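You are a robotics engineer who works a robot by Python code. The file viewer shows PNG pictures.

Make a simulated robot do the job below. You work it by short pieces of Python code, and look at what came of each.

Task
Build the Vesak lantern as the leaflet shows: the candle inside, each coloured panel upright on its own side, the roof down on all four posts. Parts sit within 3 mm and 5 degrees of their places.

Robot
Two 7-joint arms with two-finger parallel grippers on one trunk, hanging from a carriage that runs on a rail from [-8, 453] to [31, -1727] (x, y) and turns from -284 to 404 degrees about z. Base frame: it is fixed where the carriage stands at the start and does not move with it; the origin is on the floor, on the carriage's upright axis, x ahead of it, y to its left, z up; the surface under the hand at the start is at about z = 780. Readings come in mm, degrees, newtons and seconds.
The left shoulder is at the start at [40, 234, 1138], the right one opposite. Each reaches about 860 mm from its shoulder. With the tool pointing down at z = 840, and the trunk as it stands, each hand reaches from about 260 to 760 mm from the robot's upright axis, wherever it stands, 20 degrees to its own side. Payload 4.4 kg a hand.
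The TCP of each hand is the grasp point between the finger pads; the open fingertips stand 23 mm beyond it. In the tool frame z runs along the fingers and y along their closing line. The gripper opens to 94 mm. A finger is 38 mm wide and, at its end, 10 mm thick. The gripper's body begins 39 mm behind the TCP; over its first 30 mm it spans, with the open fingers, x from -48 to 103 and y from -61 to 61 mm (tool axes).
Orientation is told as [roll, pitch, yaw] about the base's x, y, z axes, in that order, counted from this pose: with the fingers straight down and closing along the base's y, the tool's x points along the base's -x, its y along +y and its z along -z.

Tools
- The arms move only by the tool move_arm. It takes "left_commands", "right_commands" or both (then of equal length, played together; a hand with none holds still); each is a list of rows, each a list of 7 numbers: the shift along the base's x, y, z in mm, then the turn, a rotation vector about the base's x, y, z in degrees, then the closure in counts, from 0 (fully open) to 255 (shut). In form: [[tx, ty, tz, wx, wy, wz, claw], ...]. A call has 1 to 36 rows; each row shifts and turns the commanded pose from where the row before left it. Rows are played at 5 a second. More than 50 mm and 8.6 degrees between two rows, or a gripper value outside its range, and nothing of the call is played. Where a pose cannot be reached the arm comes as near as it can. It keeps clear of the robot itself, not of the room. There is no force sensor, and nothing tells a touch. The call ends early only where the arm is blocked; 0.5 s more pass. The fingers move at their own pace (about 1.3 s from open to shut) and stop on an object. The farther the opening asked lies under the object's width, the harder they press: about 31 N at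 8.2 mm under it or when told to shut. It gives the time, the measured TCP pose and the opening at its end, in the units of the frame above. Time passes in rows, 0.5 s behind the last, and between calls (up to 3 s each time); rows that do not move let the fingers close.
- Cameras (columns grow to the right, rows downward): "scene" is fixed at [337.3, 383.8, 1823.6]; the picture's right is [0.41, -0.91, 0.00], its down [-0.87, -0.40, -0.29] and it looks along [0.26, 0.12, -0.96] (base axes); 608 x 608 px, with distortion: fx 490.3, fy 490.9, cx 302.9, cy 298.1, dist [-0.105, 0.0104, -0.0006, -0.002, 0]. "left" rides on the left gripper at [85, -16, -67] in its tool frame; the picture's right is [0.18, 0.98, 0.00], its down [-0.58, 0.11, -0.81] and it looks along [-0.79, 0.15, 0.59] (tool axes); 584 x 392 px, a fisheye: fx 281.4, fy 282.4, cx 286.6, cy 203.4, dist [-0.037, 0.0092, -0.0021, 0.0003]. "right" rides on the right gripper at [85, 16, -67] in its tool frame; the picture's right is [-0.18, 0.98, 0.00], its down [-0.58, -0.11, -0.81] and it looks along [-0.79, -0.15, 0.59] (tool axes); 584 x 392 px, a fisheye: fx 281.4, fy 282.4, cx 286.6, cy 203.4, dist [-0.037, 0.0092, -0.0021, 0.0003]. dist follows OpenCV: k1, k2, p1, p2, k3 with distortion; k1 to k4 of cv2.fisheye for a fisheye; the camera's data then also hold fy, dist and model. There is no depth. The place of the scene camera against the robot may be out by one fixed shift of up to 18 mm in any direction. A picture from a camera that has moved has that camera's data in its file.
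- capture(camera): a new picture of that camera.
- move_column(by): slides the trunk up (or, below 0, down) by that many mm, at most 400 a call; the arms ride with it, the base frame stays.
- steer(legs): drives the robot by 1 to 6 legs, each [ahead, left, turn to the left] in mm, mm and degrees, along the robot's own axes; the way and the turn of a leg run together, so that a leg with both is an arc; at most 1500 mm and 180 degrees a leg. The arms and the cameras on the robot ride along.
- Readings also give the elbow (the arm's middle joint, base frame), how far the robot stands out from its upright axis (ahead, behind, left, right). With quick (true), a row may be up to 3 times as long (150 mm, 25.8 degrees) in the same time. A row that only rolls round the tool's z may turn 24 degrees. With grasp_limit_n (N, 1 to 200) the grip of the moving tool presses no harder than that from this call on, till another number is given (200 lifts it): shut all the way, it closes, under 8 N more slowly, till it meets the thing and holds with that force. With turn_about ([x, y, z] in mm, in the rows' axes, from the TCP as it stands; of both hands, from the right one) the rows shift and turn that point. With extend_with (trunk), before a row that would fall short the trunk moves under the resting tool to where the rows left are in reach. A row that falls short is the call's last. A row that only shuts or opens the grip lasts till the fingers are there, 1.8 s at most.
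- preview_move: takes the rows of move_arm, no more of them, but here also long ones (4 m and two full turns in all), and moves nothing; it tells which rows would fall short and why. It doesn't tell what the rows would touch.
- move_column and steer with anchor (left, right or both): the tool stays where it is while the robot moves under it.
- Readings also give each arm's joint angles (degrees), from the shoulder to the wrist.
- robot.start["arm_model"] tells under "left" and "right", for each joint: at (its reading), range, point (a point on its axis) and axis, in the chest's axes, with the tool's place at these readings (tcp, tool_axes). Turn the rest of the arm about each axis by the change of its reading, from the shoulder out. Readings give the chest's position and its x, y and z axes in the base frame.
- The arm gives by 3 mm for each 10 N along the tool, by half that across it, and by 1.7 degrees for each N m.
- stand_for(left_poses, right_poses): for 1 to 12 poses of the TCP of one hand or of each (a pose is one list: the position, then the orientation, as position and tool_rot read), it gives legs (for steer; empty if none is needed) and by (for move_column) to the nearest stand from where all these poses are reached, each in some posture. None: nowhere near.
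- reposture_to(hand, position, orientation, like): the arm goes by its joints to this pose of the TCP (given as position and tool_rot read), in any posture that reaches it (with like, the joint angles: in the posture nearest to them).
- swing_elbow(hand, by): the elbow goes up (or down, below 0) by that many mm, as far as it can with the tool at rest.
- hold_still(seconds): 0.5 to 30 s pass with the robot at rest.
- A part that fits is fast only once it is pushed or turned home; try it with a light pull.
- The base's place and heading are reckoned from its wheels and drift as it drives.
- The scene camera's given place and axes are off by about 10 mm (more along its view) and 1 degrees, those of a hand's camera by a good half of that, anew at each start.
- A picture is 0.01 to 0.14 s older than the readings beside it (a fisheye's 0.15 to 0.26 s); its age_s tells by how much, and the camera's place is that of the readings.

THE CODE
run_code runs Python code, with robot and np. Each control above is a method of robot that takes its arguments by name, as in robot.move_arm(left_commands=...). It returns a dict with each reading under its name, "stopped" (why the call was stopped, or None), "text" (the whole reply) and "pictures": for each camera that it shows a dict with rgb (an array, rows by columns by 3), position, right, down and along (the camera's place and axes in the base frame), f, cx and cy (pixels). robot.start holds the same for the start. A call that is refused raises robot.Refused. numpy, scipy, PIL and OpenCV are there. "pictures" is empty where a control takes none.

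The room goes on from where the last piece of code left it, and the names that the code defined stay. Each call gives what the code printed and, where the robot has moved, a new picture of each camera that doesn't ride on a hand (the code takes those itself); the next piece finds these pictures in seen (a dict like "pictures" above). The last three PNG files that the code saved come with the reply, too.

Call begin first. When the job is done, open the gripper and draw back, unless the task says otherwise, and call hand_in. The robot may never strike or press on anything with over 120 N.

Request:
begin()

```text
The code runs in /workdir/runs/start0.
t: 0.0
left_position: [337.3, 368.4, 1122.0]
left_tool_rot: [0.0, 0.0, 0.1]
left_finger_gap: 94.1
left_joint angles: [-7.5, 111.2, 23.7, 129.5, 115.9, -88.0, 45.0]
left_elbow: [88.0, 581.4, 1280.0]
right_position: [560.4, 82.3, 1096.6]
right_tool_rot: [0.0, 0.0, 0.0]
right_finger_gap: 94.0
right_joint angles: [100.7, -0.2, -86.2, 66.1, -81.6, 97.8, -112.8]
right_elbow: [406.2, -203.2, 1209.5]
trunk travel left (down, up): [-275.0, 495.0]
robot x, y, heading: [-0.5, -0.7, -0.1]
stands out: [611.0, 94.0, 661.0, 292.0]
chest position: [-0.5, 0.6, 1137.3]
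chest axes: [[1.0, 0.0, 0.0], [0.0, 1.0, 0.0], [0.0, 0.0, 1.0]]
at 0 s; pictures: scene
```

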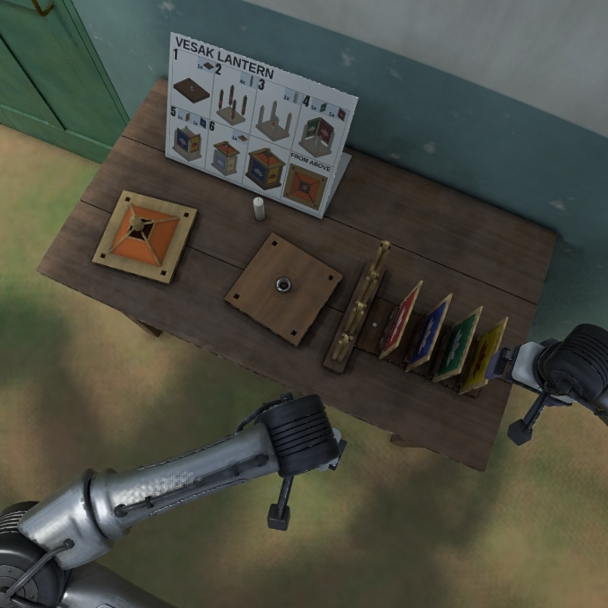

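```python
import json
from PIL import Image
s=robot.start
for k,v in s.items():
    if k!='pictures': print(k, v)
for k,p in s['pictures'].items():
    print(k,{a:b for a,b in p.items() if a!='rgb'})
def save(p,name,scale=1,box=None):
    im=Image.fromarray(np.asarray(p['rgb']).astype(np.uint8))
    if box: im=im.crop(box)
    if scale!=1: im=im.resize((int(im.width*scale),int(im.height*scale)),Image.LANCZOS)
    im.save(name)
save(s['pictures']['scene'],'a.png',5,(150,20,370,230))
r=robot.capture(camera='left'); print(r.keys()); 
for k,p in r['pictures'].items(): print(k,{a:b for a,b in p.items() if a!='rgb'})
save(r['pictures']['left'],'l.png',2)
r=robot.capture(camera='right'); save(r['pictures']['right'],'r.png',2)
```

```text
stopped None
text t: 0.0
left_position: [337.3, 368.4, 1122.0]
left_tool_rot: [0.0, 0.0, 0.1]
left_finger_gap: 94.1
left_joint angles: [-7.5, 111.2, 23.7, 129.5, 115.9, -88.0, 45.0]
left_elbow: [88.0, 581.4, 1280.0]
right_position: [560.4, 82.3, 1096.6]
right_tool_rot: [0.0, 0.0, 0.0]
right_finger_gap: 94.0
right_joint angles: [100.7, -0.2, -86.2, 66.1, -81.6, 97.8, -112.8]
right_elbow: [406.2, -203.2, 1209.5]
trunk travel left (down, up): [-275.0, 495.0]
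robot x, y, heading: [-0.5, -0.7, -0.1]
stands out: [611.0, 94.0, 661.0, 292.0]
chest position: [-0.5, 0.6, 1137.3]
chest axes: [[1.0, 0.0, 0.0], [0.0, 1.0, 0.0], [0.0, 0.0, 1.0]]
t 0.0
left_position [337.3, 368.4, 1122.0]
left_tool_rot [0.0, 0.0, 0.1]
left_finger_gap 94.1
left_joint angles [-7.5, 111.2, 23.7, 129.5, 115.9, -88.0, 45.0]
left_elbow [88.0, 581.4, 1280.0]
right_position [560.4, 82.3, 1096.6]
right_tool_rot [0.0, 0.0, 0.0]
right_finger_gap 94.0
right_joint angles [100.7, -0.2, -86.2, 66.1, -81.6, 97.8, -112.8]
right_elbow [406.2, -203.2, 1209.5]
trunk travel left (down, up) [-275.0, 495.0]
robot x, y, heading [-0.5, -0.7, -0.1]
stands out [611.0, 94.0, 661.0, 292.0]
chest position [-0.5, 0.6, 1137.3]
chest axes [[1.0, 0.0, 0.0], [0.0, 1.0, 0.0], [0.0, 0.0, 1.0]]
arm_model {'left': {'at': [-7.54, 111.2, 23.74, 129.54, 115.91, -88.04, 45.02], 'range': [[-66.0, 170.0], [-23.0, 147.0], [-147.0, 147.0], [2.0, 144.0], [-164.0, 164.0], [-115.0, 115.0], [-172.0, 172.0]], 'point': [[40.0, 161.4, 0.0], [40.0, 234.4, 0.0], [45.3, 339.1, 40.3], [87.7, 578.9, 142.2], [181.6, 525.0, 152.3], [338.2, 368.8, 144.8], [338.2, 368.8, 89.8]], 'axis': [[0.0, -1.0, 0.0], [0.9914, 0.0, -0.1312], [-0.0475, -0.9323, -0.3585], [0.2872, 0.3311, -0.8988], [-0.7075, 0.7059, 0.0339], [-0.7063, -0.708, -0.0002], [-0.0004, 0.0001, 1.0]], 'slides': [False, False, False, False, False, False, False], 'tcp': [338.3, 368.8, -17.2], 'tool_axes': [[-1.0, -0.0015, -0.0004], [-0.0015, 1.0, -0.0001], [0.0004, -0.0001, -1.0]]}, 'right': {'at': [100.74, -0.18, -86.16, 66.12, -81.63, 97.77, -112.78], 'range': [[-66.0, 170.0], [-23.0, 147.0], [-147.0, 147.0], [2.0, 144.0], [-164.0, 164.0], [-115.0, 115.0], [-172.0, 172.0]], 'point': [[40.0, -161.4, 0.0], [40.0, -234.3, 0.0], [150.4, -234.0, 21.0], [407.5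, -202.0, 71.8], [475.7, -119.4, 90.4], [560.6, 82.9, 120.3], [560.6, 82.9, 65.3]], 'axis': [[0.0, -1.0, 0.0], [0.1864, 0.0, -0.9825], [0.9825, 0.0031, 0.1864], [-0.1857, -0.0669, 0.9803], [0.3836, 0.9136, 0.135], [-0.922, 0.3871, 0.0002], [-0.0002, 0.0, -1.0]], 'slides': [False, False, False, False, False, False, False], 'tcp': [560.6, 82.9, -41.7], 'tool_axes': [[-1.0, -0.0002, 0.0002], [-0.0002, 1.0, 0.0], [-0.0002, 0.0, -1.0]]}}
scene {'position': array([ 337.3,  383.8, 1823.6]), 'right': array([ 0.4127, -0.9109,  0.    ]), 'down': array([-0.8727, -0.3954, -0.2866]), 'along': array([ 0.2611,  0.1183, -0.958 ]), 'f': 490.3, 'cx': 302.9, 'cy': 298.1, 'fy': 490.9, 'dist': array([-0.105 ,  0.0104, -0.0006, -0.002 ,  0.    ]), 'model': 'radial', 'age_s': 0.034}
right {'position': array([ 476. ,   98.7, 1164.1]), 'right': array([ 1.835e-01,  9.830e-01, -3.000e-04]), 'down': array([ 0.5808, -0.1081,  0.8069]), 'along': array([ 0.7931, -0.1482, -0.5908]), 'f': 281.4, 'cx': 286.6, 'cy': 203.4, 'fy': 282.4, 'dist': array([-0.037 ,  0.0092, -0.0021,  0.0003]), 'model': 'fisheye', 'age_s': 0.18}
left {'position': array([ 254.4,  353.7, 1188.6]), 'right': array([-0.1856,  0.9826, -0.0012]), 'down': array([0.5814, 0.1108, 0.806 ]), 'along': array([ 0.7921,  0.1489, -0.5919]), 'f': 281.4, 'cx': 286.6, 'cy': 203.4, 'fy': 282.4, 'dist': array([-0.037 ,  0.0092, -0.0021,  0.0003]), 'model': 'fisheye', 'age_s': 0.19}
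dict_keys(['stopped', 'text', 'taken', 'pictures'])
left {'position': array([ 254.4,  353.7, 1188.6]), 'right': array([-0.1856,  0.9826, -0.0012]), 'down': array([0.5814, 0.1108, 0.806 ]), 'along': array([ 0.7921,  0.1489, -0.5919]), 'f': 281.4, 'cx': 286.6, 'cy': 203.4, 'fy': 282.4, 'dist': array([-0.037 ,  0.0092, -0.0021,  0.0003]), 'model': 'fisheye', 'age_s': 0.19}
at 0 s; pictures: a.png, l.png, r.png
```

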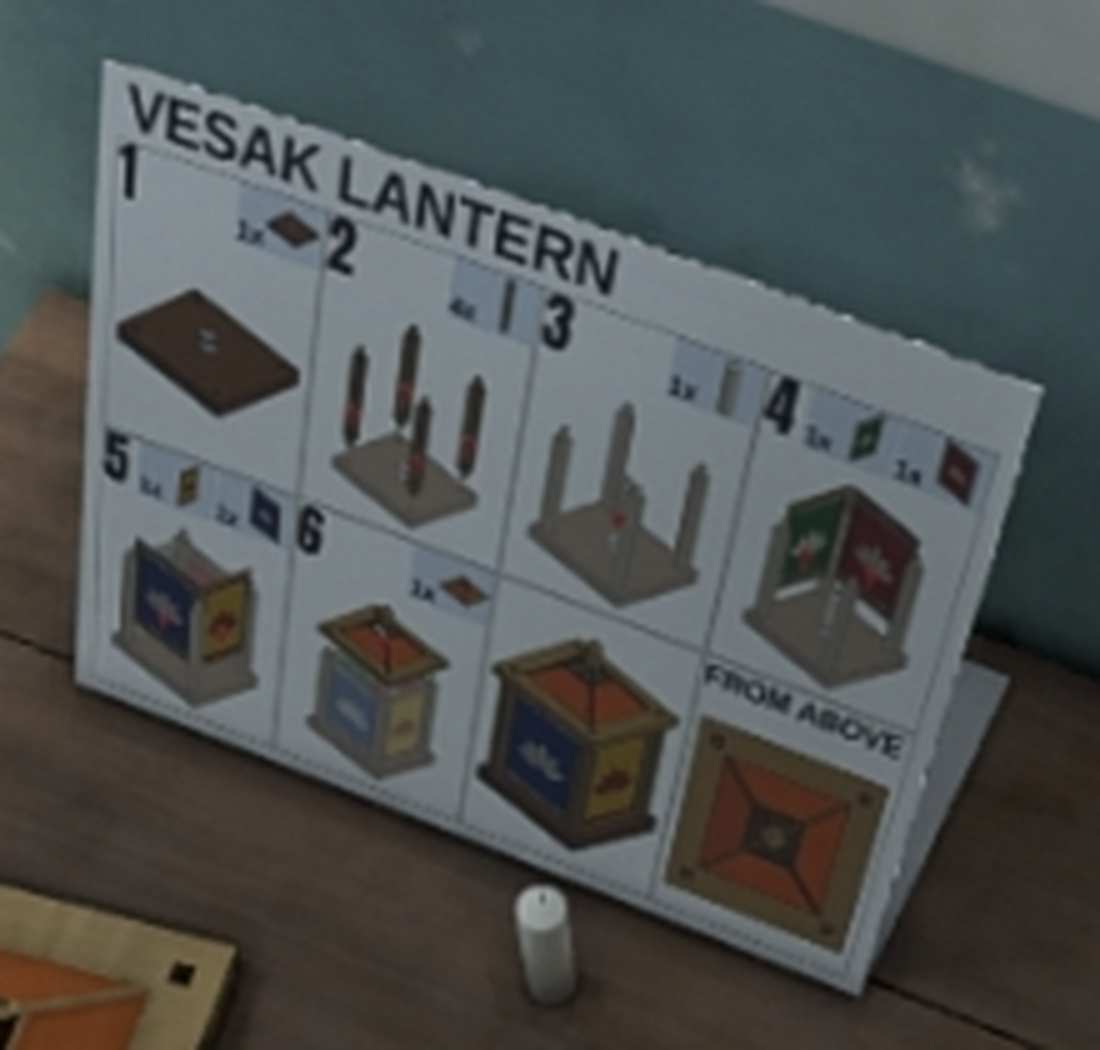

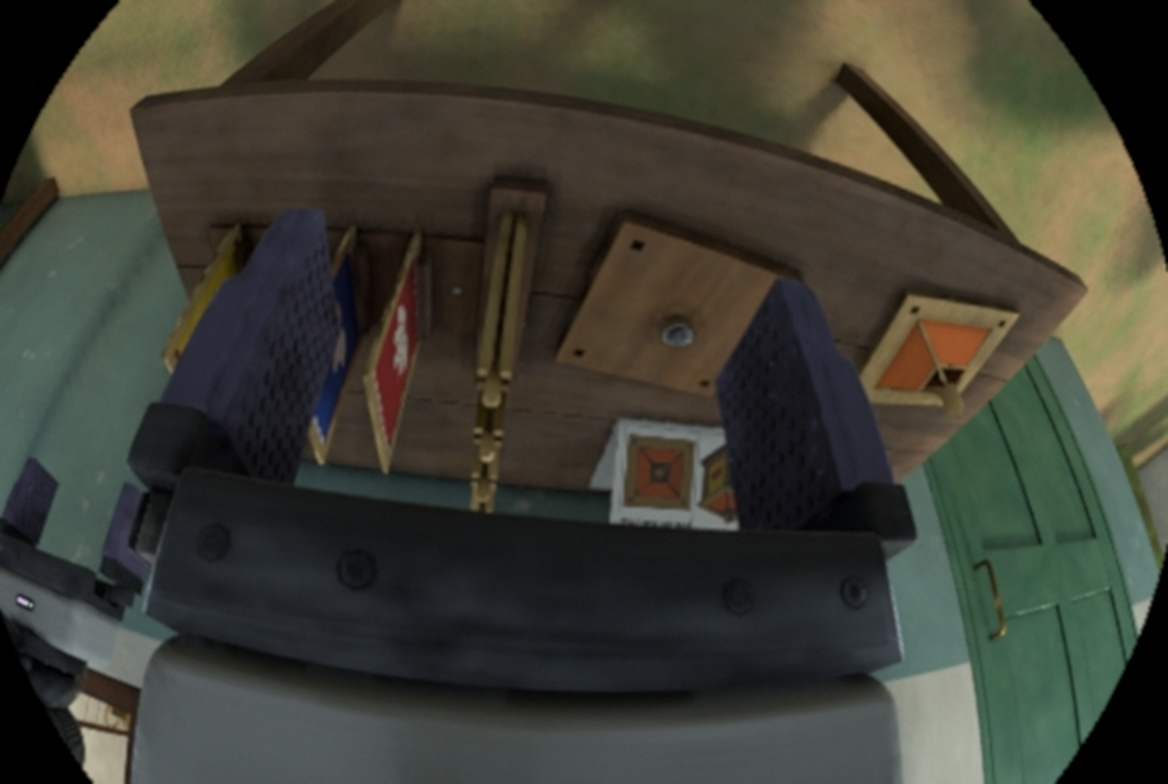

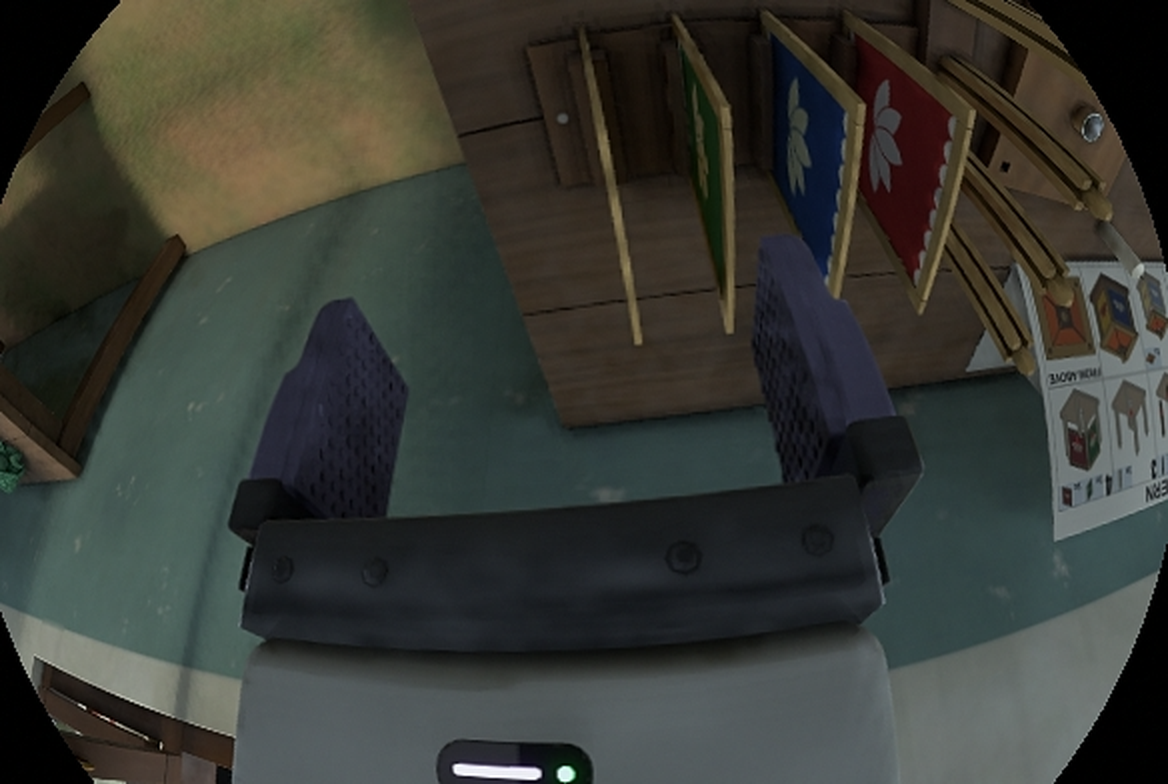

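```python
import cv2, time
from scipy.spatial.transform import Rotation as Rot
np.set_printoptions(precision=1,suppress=True,linewidth=150)
def Kmat(p): return np.array([[p['f'],0,p['cx']],[0,p['fy'],p['cy']],[0,0,1.]])
def Rc(p):
    M=np.array([p['right'],p['down'],p['along']],float).T
    u,_,vt=np.linalg.svd(M); return u@vt
def ray(p,uv):
    uv=np.array(uv,float).reshape(-1,1,2)
    if p['model']=='fisheye': n=cv2.fisheye.undistortPoints(uv,Kmat(p),np.array(p['dist'],float))
    else: n=cv2.undistortPoints(uv,Kmat(p),np.array(p['dist'],float))
    n=n.reshape(-1,2); d=np.c_[n,np.ones(len(n))]@Rc(p).T
    return d/np.linalg.norm(d,axis=1,keepdims=True)
def onz(p,uv,z):
    d=ray(p,uv); o=np.array(p['position'],float)
    return o+d*((z-o[2])/d[:,2])[:,None]
def proj(p,X):
    X=np.array(X,float).reshape(-1,3); c=(X-np.array(p['position']))@Rc(p)
    if p['model']=='fisheye':
        r=np.hypot(c[:,0],c[:,1])+1e-12; th=np.arctan2(r,c[:,2]); k=p['dist']
        td=th*(1+k[0]*th**2+k[1]*th**4+k[2]*th**6+k[3]*th**8)
        return np.c_[p['f']*td*c[:,0]/r+p['cx'],p['fy']*td*c[:,1]/r+p['cy']]
    uv,_=cv2.projectPoints(c,np.zeros(3),np.zeros(3),Kmat(p),np.array(p['dist'],float)); return uv.reshape(-1,2)
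def tri(obs):
    A=np.zeros((3,3));b=np.zeros(3)
    for p,uv in obs:
        d=ray(p,uv)[0];o=np.array(p['position'],float);M=np.eye(3)-np.outer(d,d);A+=M;b+=M@o
    X=np.linalg.solve(A,b)
    return X,[np.round(proj(p,X)[0]-np.array(uv),1) for p,uv in obs]
S0=s['pictures']['scene']
for n,uv,z in [('table',[(38,270),(162,79),(556,235),(485,470)],780),('base',[(273,233),(344,275),(297,345),(225,299),(283,285)],795),('roof',[(124,191),(198,208),(169,282),(92,260)],790),('candle',[(260,218)],780),('postrack',[(323,364),(342,374),(386,272)],800),('leaflet',[(165,156),(322,219),(352,156)],780),('panel bottom',[(380,357),(406,371),(433,380),(459,393)],790)]:
    print(n);print(onz(S0,uv,z))
save(S0,'a.png',4,(300,220,540,420))
save(S0,'b.png',4,(80,170,360,360))
```

```text
table
[[ 429.2 1102.4  780. ]
 [1019.3 1102.1  780. ]
 [1015.    25.4  780. ]
 [ 439.6   16.2  780. ]]
base
[[730.7 637.  795. ]
 [704.1 449.6 795. ]
 [517.5 479.2 795. ]
 [545.2 665.5 795. ]
 [626.9 563.2 795. ]]
roof
[[ 685.9 1012.4  790. ]
 [ 718.2  826.4  790. ]
 [ 529.5  799.7  790. ]
 [ 502.2  989.7  790. ]]
candle
[[758.5 684.9 780. ]]
postrack
[[502.3 412.2 800. ]
 [499.3 367.4 800. ]
 [747.6 366.8 800. ]]
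leaflet
[[ 814.9  974.5  780. ]
 [ 816.   551.5  780. ]
 [1003.4  552.8  780. ]]
panel bottom
[[567.5 307.4 790. ]
 [562.3 245.3 790. ]
 [568.  185.3 790. ]
 [564.7 124.4 790. ]]
at 0 s; pictures: a.png, b.png
```

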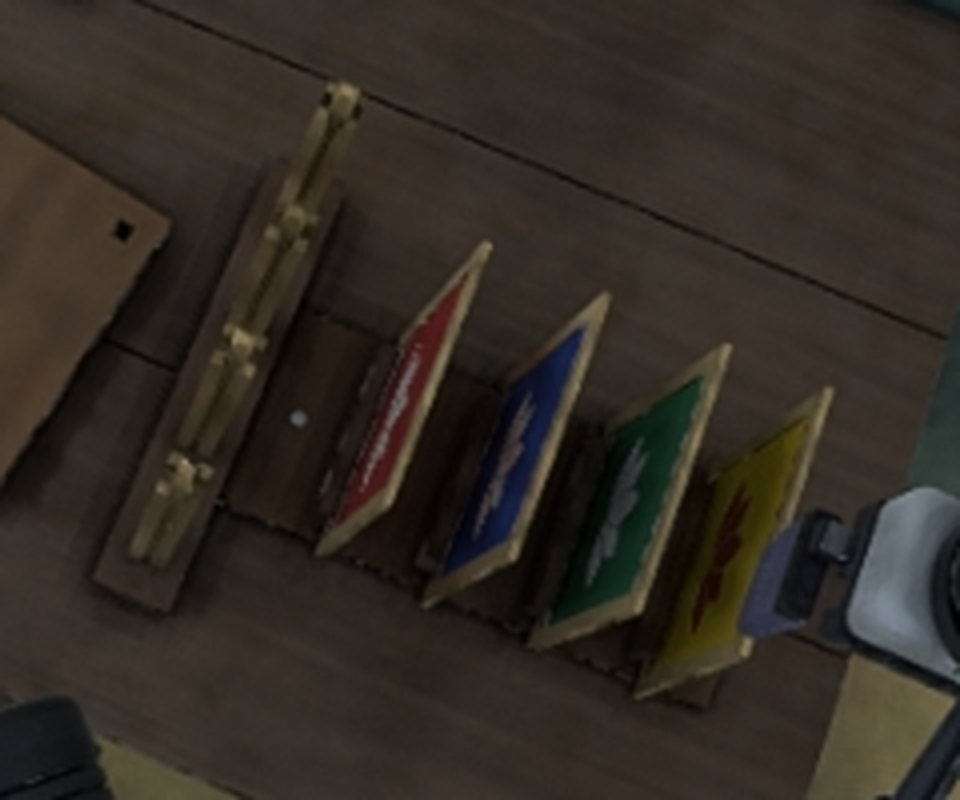

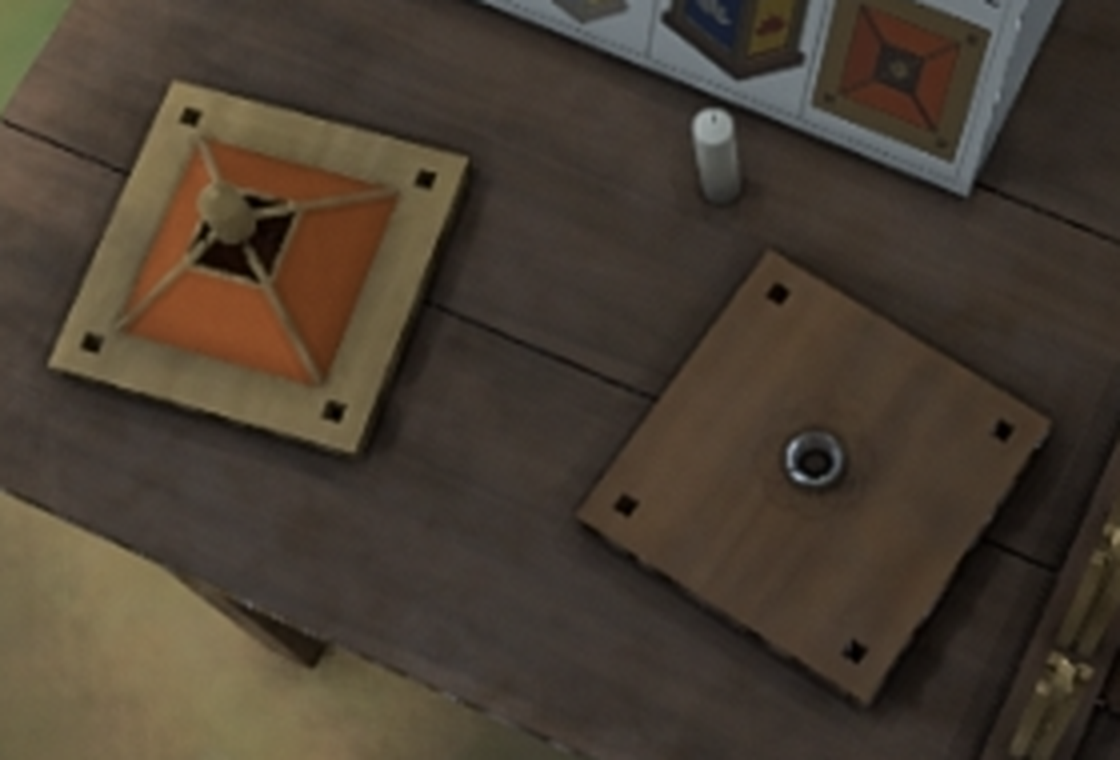

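```python
R0=s['pictures']['right'];L0=s['pictures']['left']
print(tri([(S0,(300+343/4,220+100/4)),(R0,(1025/2,362/2))]))
print(tri([(S0,(300+293/4,220+222/4)),(R0,(1063/2,293/2))]))
print(tri([(S0,(300+240/4,220+345/4)),(R0,(1100/2,205/2))]))
print('red top far',tri([(S0,(300+487/4,220+243/4)),(R0,(920/2,312/2)),(L0,(385/2,470/2))]))
print('red top near',tri([(S0,(300+385/4,220+508/4)),(R0,(972/2,115/2)),(L0,(368/2,378/2))]))
print('yellow top far',tri([(S0,(300+830/4,220+390/4)),(R0,(638/2,345/2))]))
print('knob',tri([(S0,(80+225/4,170+205/4)),(L0,(952/2,402/2))]))
print('cup',tri([(S0,(80+815/4,170+460/4)),(L0,(678/2,335/2)),(R0,(1092/2,127/2))]))
import inspect
print([m for m in dir(robot) if not m.startswith('_')])
```

```text
(array([747.7, 383.7, 955. ]), [array([ 5.1, -3.7]), array([ 4. , -6.7])])
(array([679.4, 384.5, 954.9]), [array([ 4.2, -3.8]), array([ 3.2, -6.9])])
(array([612.2, 386.7, 951.4]), [array([ 2.6, -3.3]), array([ 1.8, -5.8])])
red top far (array([708.4, 278.7, 942.7]), [array([11.4,  1.7]), array([ 5.1, -4.1]), array([ 7.9, -0.1])])
red top near (array([571. , 278.4, 942.7]), [array([11.6,  0.3]), array([ 6. , -5.7]), array([ 9.9, -1.3])])
yellow top far (array([712.4, 106.1, 938.3]), [array([ 9.2, -0.4]), array([11.5, -8.8])])
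knob (array([621.1, 913.9, 836.8]), [array([ 2.9, -1.3]), array([ 2.4, -0.9])])
cup (array([637.8, 549.3, 790.8]), [array([ 7.1, -1.2]), array([ 6.4, -1. ]), array([ 0.6, -1.4])])
['Refused', 'start']
at 0 s; pictures: none, as the robot has not moved
```

```python
r=robot.steer(legs=[[-8,450,0]])
print(r['text'])
for c in ['left','right']:
    p=robot.capture(camera=c)['pictures'][c]; save(p,c+'.png',2)
```

```text
t: 3.2
left_position: [330.4, 816.5, 1121.2]
left_tool_rot: [0.1, 0.0, -0.2]
left_finger_gap: 94.1
left_joint angles: [-7.5, 111.2, 23.7, 129.5, 115.9, -88.0, 45.0]
left_elbow: [82.1, 1029.0, 1280.7]
right_position: [551.6, 529.0, 1095.3]
right_tool_rot: [0.0, -0.1, -0.2]
right_finger_gap: 94.0
right_joint angles: [100.7, -0.2, -86.2, 66.1, -81.6, 97.8, -112.8]
right_elbow: [397.0, 245.8, 1208.8]
trunk travel left (down, up): [-275.0, 495.0]
robot x, y, heading: [-9.8, 450.3, -0.3]
stands out: [611.0, 94.0, 661.0, 292.0]
chest position: [-8.5, 449.0, 1137.8]
chest axes: [[1.0, -0.0045, -0.0001], [0.0045, 1.0, -0.0003], [0.0001, 0.0003, 1.0]]
at 3 s; pictures: scene, left.png, right.png
```

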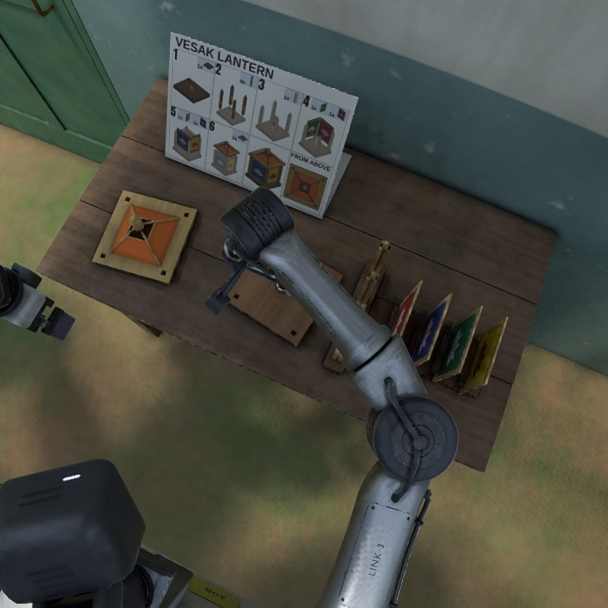

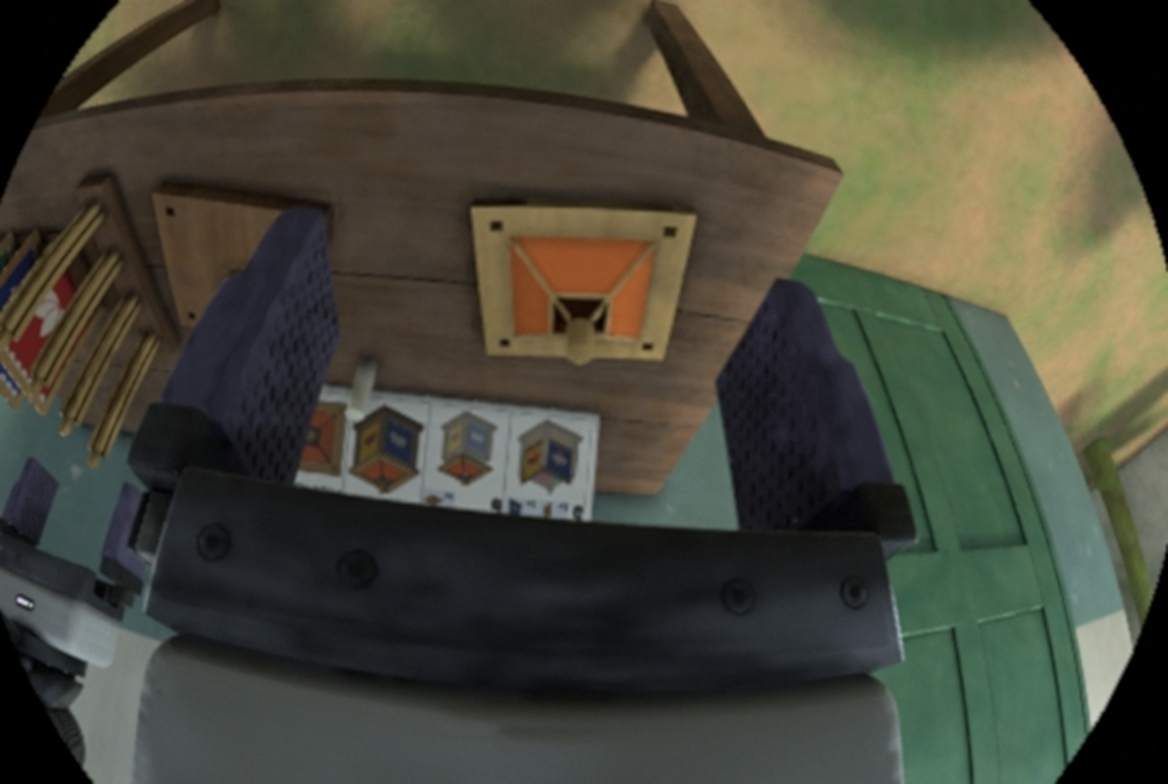

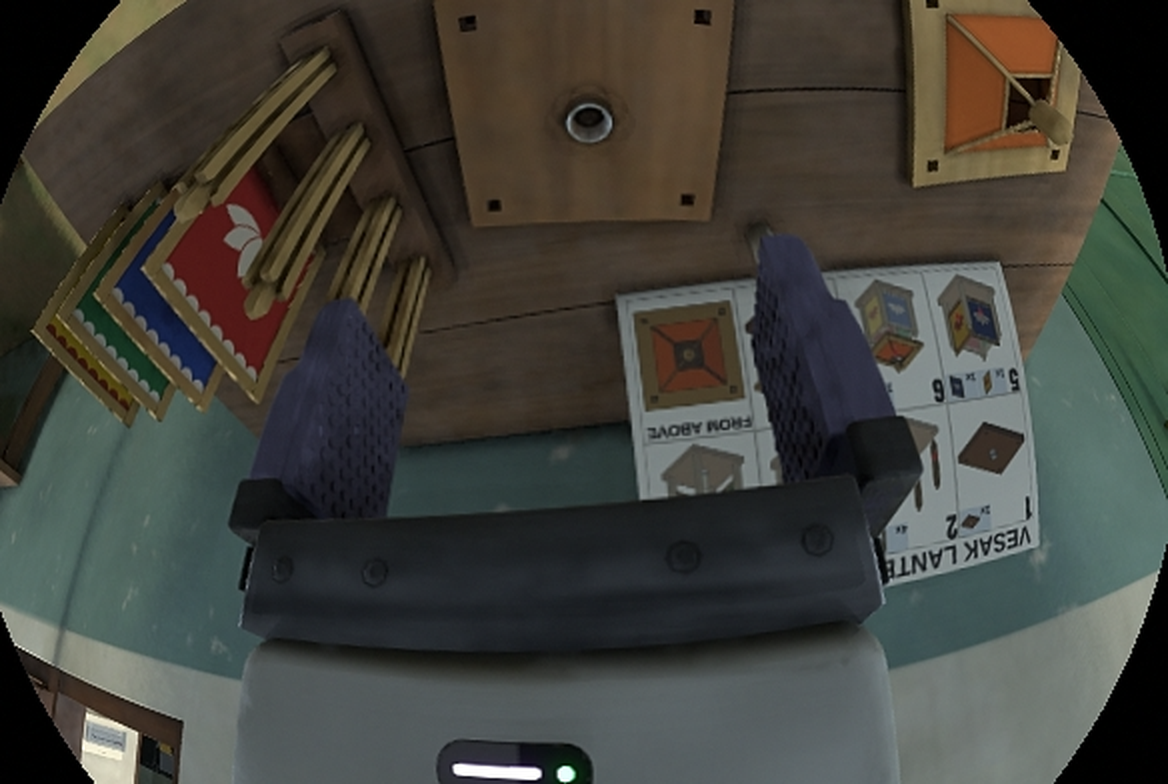

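```python
RD=np.diag([-1.,1,-1])
ST={}
def upd(r):
    for k,v in r.items():
        if k not in('pictures','text'): ST[k]=v
    return r
upd(r)
def Rof(rpy): return Rot.from_euler('xyz',rpy,degrees=True).as_matrix()@RD
def rpyof(R): return Rot.from_matrix(R@RD).as_euler('xyz',degrees=True)
def pose(h): return np.array(ST[h+'_position'],float),Rof(ST[h+'_tool_rot'])
CLAW={'left':0,'right':0}
def rows_to(p0,R0_,p1,R1,claw,step=40,ang=7.5,nmin=1):
    dp=np.array(p1,float)-p0; w=Rot.from_matrix(R1@R0_.T).as_rotvec(degrees=True)
    n=int(max(nmin,np.ceil(np.linalg.norm(dp)/step),np.ceil(np.linalg.norm(w)/ang)))
    return [[*map(float,dp/n),*map(float,w/n),claw] for _ in range(n)]
def play(h,rows,**kw):
    for i in range(0,len(rows),36):
        r=upd(robot.move_arm(**{h+'_commands':rows[i:i+36]},**kw))
        if r['stopped']: print('STOPPED',r['stopped']); break
    return r
def show(h): print(h,np.array(ST[h+'_position']),np.array(ST[h+'_tool_rot']),'gap',ST[h+'_finger_gap'],'q',np.array(ST[h+'_joint angles']),'elb',np.array(ST[h+'_elbow']))
def goto(h,p=None,rpy=None,R=None,step=40,ang=7.5,quiet=False,**kw):
    p0,R0_=pose(h)
    if p is None:p=p0
    if R is None: R=R0_ if rpy is None else Rof(rpy)
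    r=play(h,rows_to(p0,R0_,p,R,CLAW[h],step,ang),**kw)
    if not quiet: show(h)
    return r
PICS={}
def cap(h,name=None):
    p=dict(robot.capture(camera=h)['pictures'][h])
    if h!='scene':
        p['tp'],p['tR']=pose(h); p['gap']=ST[h+'_finger_gap']
    p['cam']=h
    if name: PICS[name]=p
    return p
def savr(p,name,scale=2,gain=1.3):
    a=np.clip(np.asarray(p['rgb']).astype(float)*gain,0,255).astype(np.uint8)
    im=Image.fromarray(a); im=im.resize((int(im.width*scale),int(im.height*scale)),Image.LANCZOS); im.save(name)
pv=robot.preview_move(left_commands=[[0,0,0,0,0,110,0]]); print(pv['text'])
r=goto('left',rpy=[0,0,110]); print(r['text']); print(r['pictures'].keys())
savr(cap('left'),'l.png')
```

```text
every row is in reach
left [ 331.4  816.4 1121.3] [ -0.2  -0.2 110.2] gap 94.1 q [  0.8 125.4   7.2 129.6 122.5 -73.7 147.4] elb [  62.2  986.  1357.1]
t: 6.7
left_position: [331.4, 816.4, 1121.3]
left_tool_rot: [-0.2, -0.2, 110.2]
left_finger_gap: 94.1
left_joint angles: [0.8, 125.4, 7.2, 129.6, 122.5, -73.7, 147.4]
left_elbow: [62.2, 986.0, 1357.1]
right_position: [551.7, 529.5, 1095.3]
right_tool_rot: [0.0, -0.1, -0.2]
right_finger_gap: 94.0
right_joint angles: [100.8, -0.2, -86.1, 66.1, -81.6, 97.8, -112.8]
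right_elbow: [397.5, 246.9, 1210.7]
left joints allow a turn about the tool's z of: [330.0, -40.0]
trunk travel left (down, up): [-275.0, 495.0]
robot x, y, heading: [-9.8, 450.5, -0.3]
stands out: [611.0, 94.0, 622.0, 292.0]
chest position: [-8.4, 449.5, 1137.4]
chest axes: [[1.0, -0.0045, 0.0], [0.0045, 1.0, 0.0], [0.0, 0.0, 1.0]]
dict_keys([])
at 7 s; pictures: scene, l.png
```

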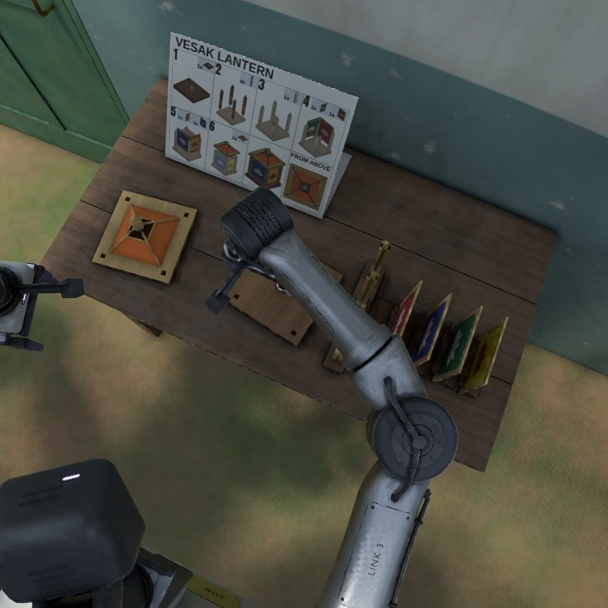

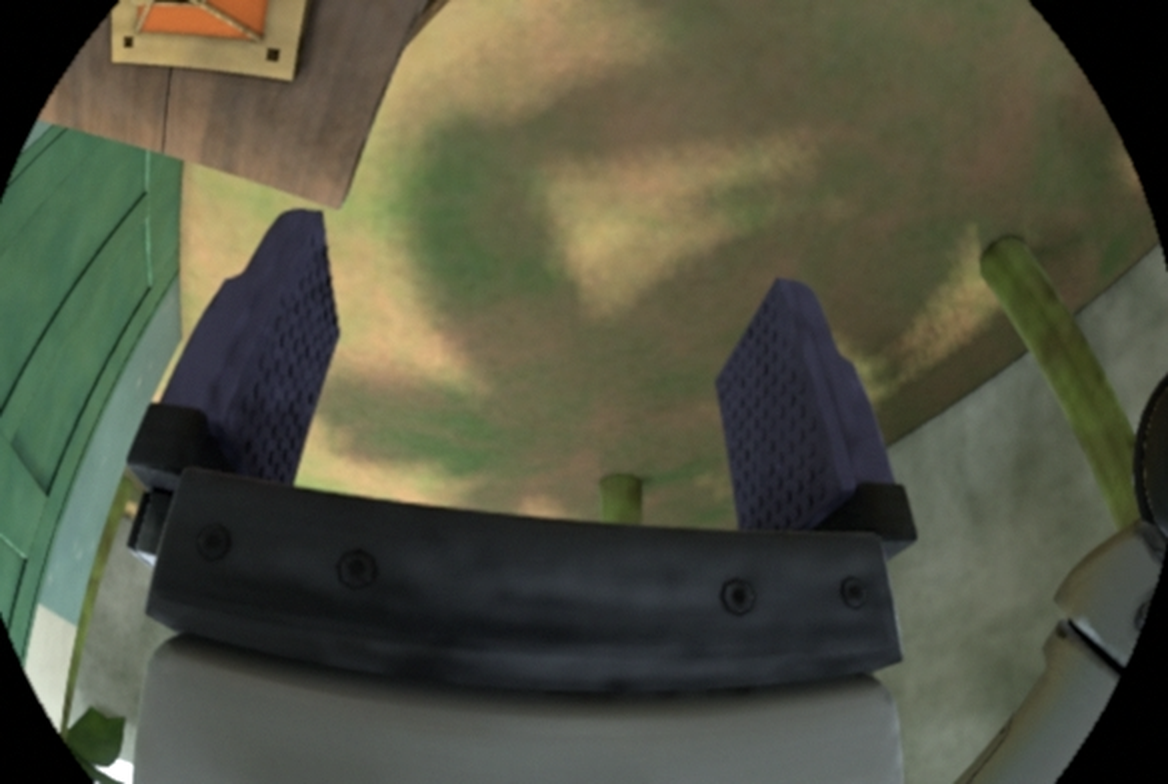

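```python
p=cap('left'); print(onz(p,[(500,125),(310,240),(580,122),(445,222)],0))
goto('left',rpy=[0,0,0])
AM=robot.start['arm_model']
def fk(h,q):
    m=AM[h]; T=np.eye(4); pts=[]
    for i in range(7):
        a=np.array(m['axis'][i]);a=a/np.linalg.norm(a);pt=np.array(m['point'][i])
        pts.append(T[:3,:3]@pt+T[:3,3])
        Ri=Rot.from_rotvec(a*np.radians(q[i]-m['at'][i])).as_matrix()
        Ti=np.eye(4);Ti[:3,:3]=Ri;Ti[:3,3]=pt-Ri@pt; T=T@Ti
    return T[:3,:3]@np.array(m['tcp'])+T[:3,3],T[:3,:3]@np.array(m['tool_axes']).T,pts
from scipy.optimize import least_squares
def chest(): return np.array(ST['chest position']),np.array(ST['chest axes']).T
def ik(h,p,R,q0=None,C=None,margin=3):
    cp,cR=C or chest(); pl=cR.T@(np.array(p)-cp);Rl=cR.T@R
    rg=np.array(AM[h]['range']); q0=np.array(ST[h+'_joint angles'] if q0 is None else q0,float)
    q0=np.clip(q0,rg[:,0]+margin+.1,rg[:,1]-margin-.1)
    def f(q):
        a,b,_=fk(h,q); return np.r_[a-pl,Rot.from_matrix(b@Rl.T).as_rotvec(degrees=True)*3,(q-q0)*0.003]
    o=least_squares(f,q0,bounds=(rg[:,0]+margin,rg[:,1]-margin))
    return o.x,np.linalg.norm(o.fun[:6]),cR@fk(h,o.x)[2][3]+cp
cp,cR=chest(); a,b,_=fk('left',ST['left_joint angles']); print(cR@a+cp,rpyof(cR@b))
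for hd in [30,45,60]:
    C=(np.array([-8.5,449.5,1137.]),Rot.from_euler('z',hd,degrees=True).as_matrix())
    print('hd',hd)
    for n,p,y in [('yel',[640,106,930],0),('post far',[750,385,950],0),('post near',[545,385,950],0),('base fl',[715,615,940],-8),('base nr',[545,490,1000],-8),('candle',[765,675,830],0),('roof',[620,910,840],8),('side',[700,545,1100],82),('side',[700,545,1100],-98)]:
        q,e,el=ik('right',p,Rof([0,0,y]),C=C); print(n,q,round(e,1),el)
```

```text
[[-1180.1   727.      0. ]
 [ -909.9  2510.7     0. ]
 [-1852.5    55.1     0. ]
 [-1827.3  1650.9     0. ]]
left [ 331.3  816.7 1121. ] [-0.1 -0.2 -0.3] gap 94.1 q [ -7.2 111.1  23.4 129.6 115.8 -87.9  44.8] elb [  81.9 1028.  1280.2]
[ 331.5  817.2 1120.8] [-0.1 -0.2 -0.3]
hd 30
yel [  89.9   90.8  -97.1   94.1  -90.5   82.8 -146.7] 0.0 [ 353.   -45.3 1133. ]
post far [  89.1   49.9  -92.9   67.1  -89.1   86.5 -132.9] 0.0 [ 506.   168.1 1131.4]
post near [ 89.9  66.4 -94.1 117.3 -92.   86.3 -99. ] 0.0 [ 463.1   69.2 1134.3]
base fl [  88.    19.7  -92.8   45.3  -88.9   86.2 -116.3] 0.0 [ 505.9  364.4 1122.9]
base nr [ 93.8  50.3 -90.9 108.7 -87.1  91.2 -83.6] 0.0 [ 504.9  165.5 1153.8]
candle [  78.     1.5  -84.6   10.2  -98.1   70.1 -140.9] 40.7 [ 451.   468.8 1061.6]
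roof [  76.9  -18.5  -74.3   10.2 -113.4   64.  -128.8] 81.6 [ 363.1  563.3 1067.1]
side [ 102.8   37.6  -92.    79.9  -90.    93.  -169. ] 78.5 [ 512.1  244.3 1205.9]
side [102.6  31.7 -92.5  61.2 -82.6  98.7 -22.2] 0.0 [ 511.9  282.9 1208.6]
hd 45
yel [  91.2  114.7  -97.8   99.6  -91.6   83.5 -150. ] 0.0 [ 344.3  -28.5 1130. ]
post far [  90.3   75.4  -94.5   82.1  -89.3   85.9 -128.3] 0.0 [ 524.3  149.5 1135.2]
post near [ 91.2  90.4 -95.8 127.6 -92.8  86.3 -97.7] 0.0 [ 470.6   67.3 1134.4]
base fl [  88.4   47.4  -93.2   69.6  -89.5   85.5 -104.7] 0.0 [ 560.9  327.7 1127.4]
base nr [ 94.8  73.  -91.2 120.9 -87.1  92.2 -79.1] 0.0 [ 530.5  163.6 1148. ]
candle [  78.1   23.1  -92.2   22.4  -87.9   77.3 -135.7] 0.0 [ 515.7  475.4 1062.4]
roof [  78.7   -4.1  -85.1   10.2  -98.4   72.  -128.3] 35.8 [ 402.5  610.8 1066.6]
side [  99.8   58.9  -84.5   89.7  -90.   102.4 -169. ] 62.0 [ 553.8  249.5 1177.3]
side [104.1  56.8 -91.2  79.7 -84.2 101.8 -13.7] 0.0 [ 553.6  260.9 1192.5]
hd 60
yel [  91.8  136.9  -97.2   99.5  -92.3   84.4 -157.2] 0.0 [ 329.3    9.3 1125.2]
post far [  92.1   99.8  -95.7   91.   -90.4   86.4 -128.8] 0.0 [ 522.1  151.3 1132.6]
post near [  92.2  116.3  -96.4  134.4  -93.8   87.5 -101.7] 0.0 [ 448.3   73.  1128.1]
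base fl [ 89.4  72.6 -94.8  84.9 -89.7  84.6 -99.7] 0.0 [ 586.7  315.7 1132.7]
base nr [ 96.2  97.4 -90.9 130.3 -87.2  94.6 -79. ] 0.0 [ 531.   164.4 1134.6]
candle [  77.4   55.9  -94.6   56.2  -87.5   73.5 -119.8] 0.0 [ 582.7  419.2 1083. ]
roof [  79.5   21.2  -93.2   31.3  -89.1   78.  -117.6] 0.0 [ 483.5  620.5 1069.4]
side [  85.7   80.4  -64.7   98.3  -90.   111.2 -169. ] 54.4 [ 575.7  263.5 1143.6]
side [103.9  80.8 -85.8  92.1 -87.  107.8 -10.1] 0.0 [ 574.1  260.6 1161. ]
at 10 s; pictures: scene
```

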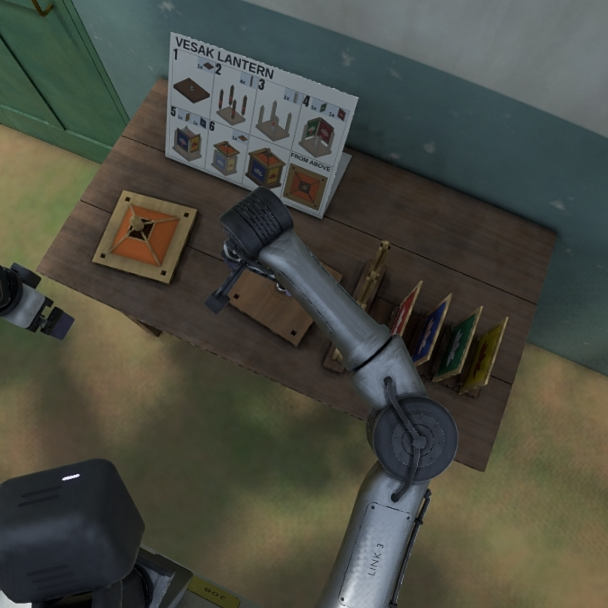

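```python
r=upd(robot.steer(legs=[[0,0,56]],anchor='both')); print(r['text'])
```

```text
t: 14.5
left_position: [329.5, 816.6, 1120.1]
left_tool_rot: [0.2, 0.2, 0.0]
left_finger_gap: 94.1
left_joint angles: [-43.0, 147.0, 51.7, 108.9, 124.7, -72.6, 29.2]
left_elbow: [43.3, 948.7, 1362.5]
right_position: [552.7, 531.3, 1096.4]
right_tool_rot: [0.2, 0.1, 0.2]
right_finger_gap: 94.0
right_joint angles: [101.4, 39.4, -86.7, 97.3, -79.8, 99.1, -93.3]
right_elbow: [506.4, 212.5, 1201.7]
trunk travel left (down, up): [-275.0, 495.0]
robot x, y, heading: [-10.1, 450.2, 27.5]
stands out: [587.0, 94.0, 497.0, 519.0]
chest position: [-8.3, 449.4, 1137.8]
chest axes: [[0.8844, 0.4667, 0.0], [-0.4667, 0.8844, -0.0001], [-0.0001, 0.0001, 1.0]]
cut short: leg 1
at 15 s; pictures: scene
```

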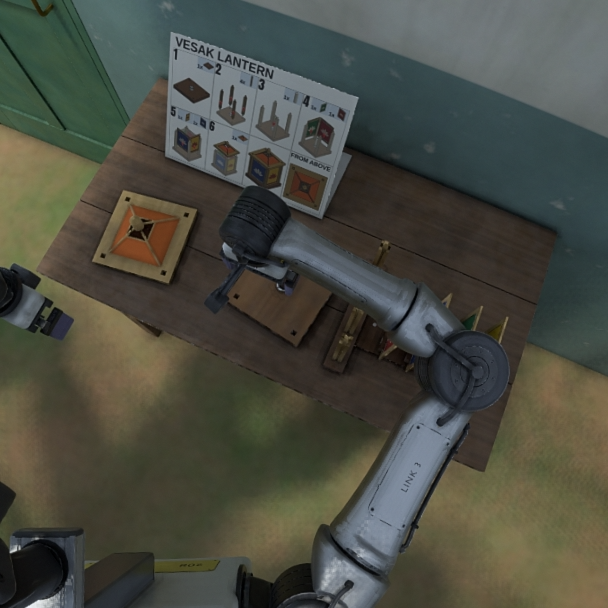

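```python
rng=np.random.default_rng(0)
def iks(h,p,R,C=None,n=25):
    rg=np.array(AM[h]['range']); out=[]
    for i in range(n):
        q,e,el=ik(h,p,R,rng.uniform(rg[:,0],rg[:,1])*0.8,C,margin=8)
        if e<1: out.append((q,el))
    return out
for q,el in iks('left',[330,816,1120],Rof([0,0,0])): print(q,el)
print()
C=(np.array([-8.5,449.5,1137.]),Rot.from_euler('z',55,degrees=True).as_matrix())
for q,el in iks('left',[380,700,900],Rof([0,-35,-20]),C): print(q,el)
```

```text
[  96.5   39.7  -74.2  109.1  -78.4  107.  -136.1] [  85.9 1008.6 1180.8]
[ 114.6   40.7  -97.9  109.1  -69.8   91.9 -140.4] [  60.8 1000.4 1260.5]
[  96.5   39.7  -74.3  109.1  101.6 -107.    43.9] [  85.9 1008.6 1180.9]
[ 104.5   40.9  -84.8  109.1  -74.6  100.1 -137.8] [  73.5 1008.  1216.7]
[  96.5   39.7  -74.3  109.1  101.6 -107.    43.9] [  85.9 1008.6 1180.9]
[ 101.1   40.5  -80.4  109.1  -76.2  102.9 -137. ] [  78.4 1008.9 1201.8]
[  96.5   39.7  -74.3  109.1  101.6 -107.    43.9] [  85.9 1008.6 1180.9]
[  96.5   39.7  -74.3  109.1  101.6 -107.    43.9] [  85.9 1008.6 1180.9]
[  96.5   39.7  -74.2  109.1  -78.4  107.  -136.1] [  85.9 1008.6 1180.8]
[  96.5   39.7  -74.3  109.1  101.6 -107.    43.9] [  85.9 1008.6 1180.9]

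[  29.5  -15.   -41.9  100.9 -154.2   98.8  162.6] [ 30.6 709.9 838.4]
[  29.5  -15.   -41.9  100.9 -154.2   98.8  162.6] [ 30.6 709.9 838.4]
[ 118.5  -15.  -138.1  100.9   44.5   -6.6   87. ] [ 104.3  815.1 1286.6]
[  30.4  -14.   -43.   100.9 -152.9   98.2  164. ] [ 29.  717.5 839.8]
[ 83.3   5.2 -99.8 100.9  64.9 -49.3  29.2] [  33.6  923.5 1087.7]
[ 72.5   5.9 -88.4 100.9  60.2 -60.2  22.4] [  21.8  914.8 1024.8]
[ 118.1  -14.5 -137.6  100.9 -131.9    7.1  -97.2] [ 103.1  818.2 1284.7]
[ 63.3   4.9 -78.6 100.9  55.5 -69.   16.2] [ 15.4 894.7 973.7]
[ 118.5  -15.  -138.1  100.9   44.5   -6.6   87. ] [ 104.3  815.1 1286.6]
[  97.1    0.9 -114.6  100.9   69.3  -34.1   38.8] [  55.4  909.6 1170.5]
[ 59.5   4.  -74.6 100.9  53.3 -72.6  13.5] [ 13.8 883.2 953.8]
[  29.5  -15.   -41.9  100.9 -154.2   98.8  162.6] [ 30.6 709.9 838.4]
[ 118.5  -15.  -138.1  100.9   44.5   -6.6   87. ] [ 104.3  815.1 1286.6]
at 15 s; pictures: none, as the robot has not moved
```

```python
r=upd(robot.reposture_to(hand='left',position=[290,850,1120],orientation=[0,0,0],like=[100,40,-80,109,103,-103,43])); show('left'); print(r['stopped'])
r=upd(robot.steer(legs=[[0,0,28]],anchor='right')); print(r['text'])
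```

```text
left [ 290.5  850.3 1119.9] [0.  0.1 0.2] gap 94.1 q [  98.4   48.3  -76.4  114.1  103.8 -105.7   40.8] elb [  33.4 1028.7 1185.5]
None
t: 24.9
left_position: [65.2, 943.6, 1119.3]
left_tool_rot: [-0.1, 0.1, 28.5]
left_finger_gap: 94.1
left_joint angles: [98.4, 48.3, -76.3, 114.1, 103.8, -105.7, 40.8]
left_elbow: [-244.5, 978.5, 1185.6]
right_position: [551.0, 534.6, 1097.3]
right_tool_rot: [0.2, 0.1, 0.4]
right_finger_gap: 94.0
right_joint angles: [101.6, 80.7, -81.6, 119.9, -78.0, 105.8, -83.3]
right_elbow: [560.5, 219.2, 1160.9]
trunk travel left (down, up): [-276.0, 494.0]
robot x, y, heading: [-7.1, 450.3, 55.9]
stands out: [501.0, 94.0, 567.0, 670.0]
chest position: [-8.3, 450.3, 1139.8]
chest axes: [[0.5584, 0.8296, 0.0], [-0.8296, 0.5584, 0.0], [0.0, 0.0, 1.0]]
at 25 s; pictures: scene
```

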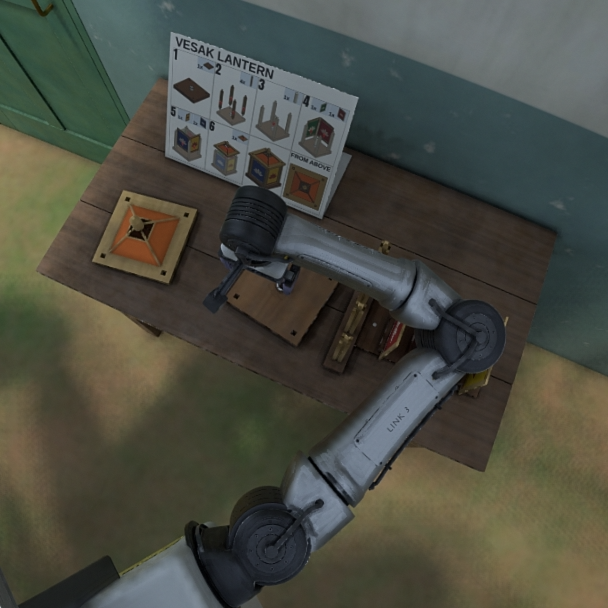

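```python
def rect(p,name,origin,ux,uy,w,h,res=0.5,gain=1.4):
    ux=np.array(ux,float);uy=np.array(uy,float)
    a,b=np.meshgrid(np.arange(0,w,res),np.arange(0,h,res))
    X=np.array(origin)+a[...,None]*ux+b[...,None]*uy
    uv=proj(p,X.reshape(-1,3)).reshape(*a.shape,2).astype(np.float32)
    im=cv2.remap(np.asarray(p['rgb']).astype(np.uint8),uv[...,0],uv[...,1],cv2.INTER_CUBIC)
    im=np.clip(im*float(gain),0,255).astype(np.uint8)
    if name: Image.fromarray(im).save(name)
    return im
def crop(p,name,box,scale=4,gain=1.4,rot=False):
    a=np.clip(np.asarray(p['rgb']).astype(float)*gain,0,255).astype(np.uint8)
    im=Image.fromarray(a).crop(box); im=im.resize((im.width*scale,im.height*scale),Image.BICUBIC)
    if rot: im=im.rotate(180)
    if name: im.save(name)
    return im
goto('right',[650,700,1040],[0,-20,0])
p=cap('right','leaf1'); crop(p,'r.png',(0,0,584,300),2,1.2,True)
```

```text
right [ 649.4  701.6 1040.5] [  0.  -19.5   0.1] gap 94.0 q [  93.5   56.9  -87.    94.1 -107.4   96.6  -88.8] elb [ 582.   378.6 1161.7]
at 26 s; pictures: scene, r.png
```

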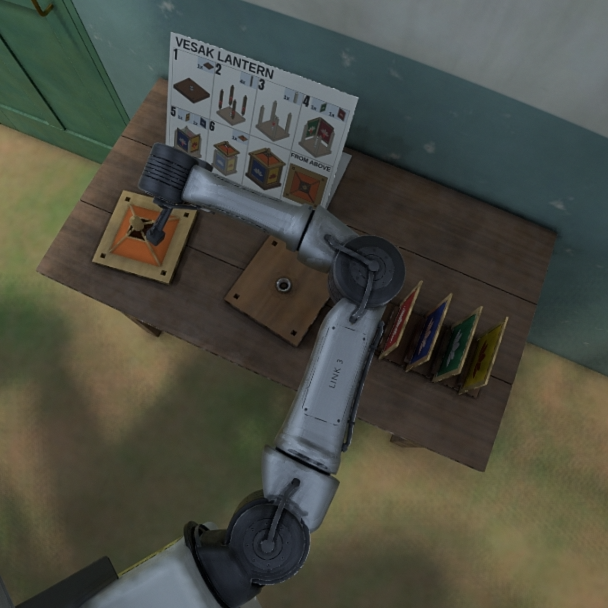

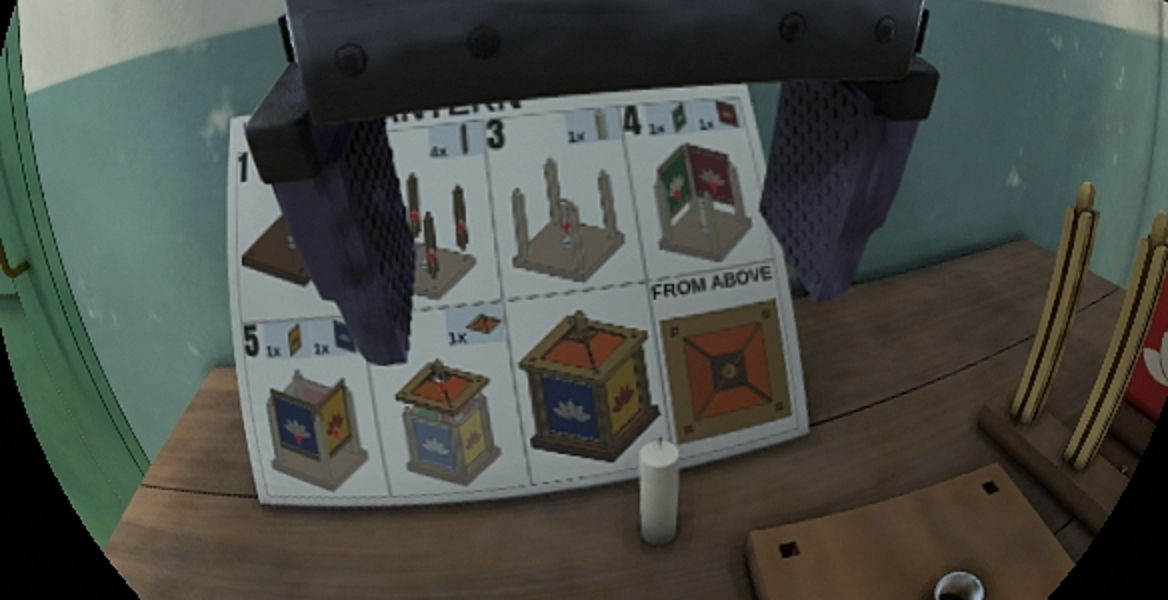

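```python
goto('right',[760,640,1000],[0,-20,0])
p=cap('right','leaf2'); crop(p,'a.png',(100,0,484,280),3,1.2,True)
goto('right',[740,720,925],[0,-15,0])
p=cap('right','leaf3'); crop(p,'b.png',(100,0,484,280),3,1.2,True)
goto('right',[740,860,1010],[0,-20,0])
p=cap('right','leaf4'); crop(p,'c.png',(100,0,484,280),3,1.2,True)
```

```text
right [761.6 639.5 998.2] [  0.3 -20.1   0. ] gap 94.0 q [  88.9   63.3  -87.2   80.7 -110.    85.7 -106.2] elb [ 583.2  332.9 1141.8]
right [737.  722.4 923.7] [ -0.4 -15.4   0.1] gap 94.0 q [  82.5   50.1  -87.9   68.1 -108.2   81.2 -104.1] elb [ 573.9  418.8 1111.3]
right [ 740.9  855.9 1011.7] [  0.2 -19.9  -0.1] gap 94.0 q [  91.2   22.1  -87.4   27.  -109.5   82.6 -118.2] elb [ 505.5  584.8 1150.6]
at 31 s; pictures: scene, a.png, b.png, c.png
```

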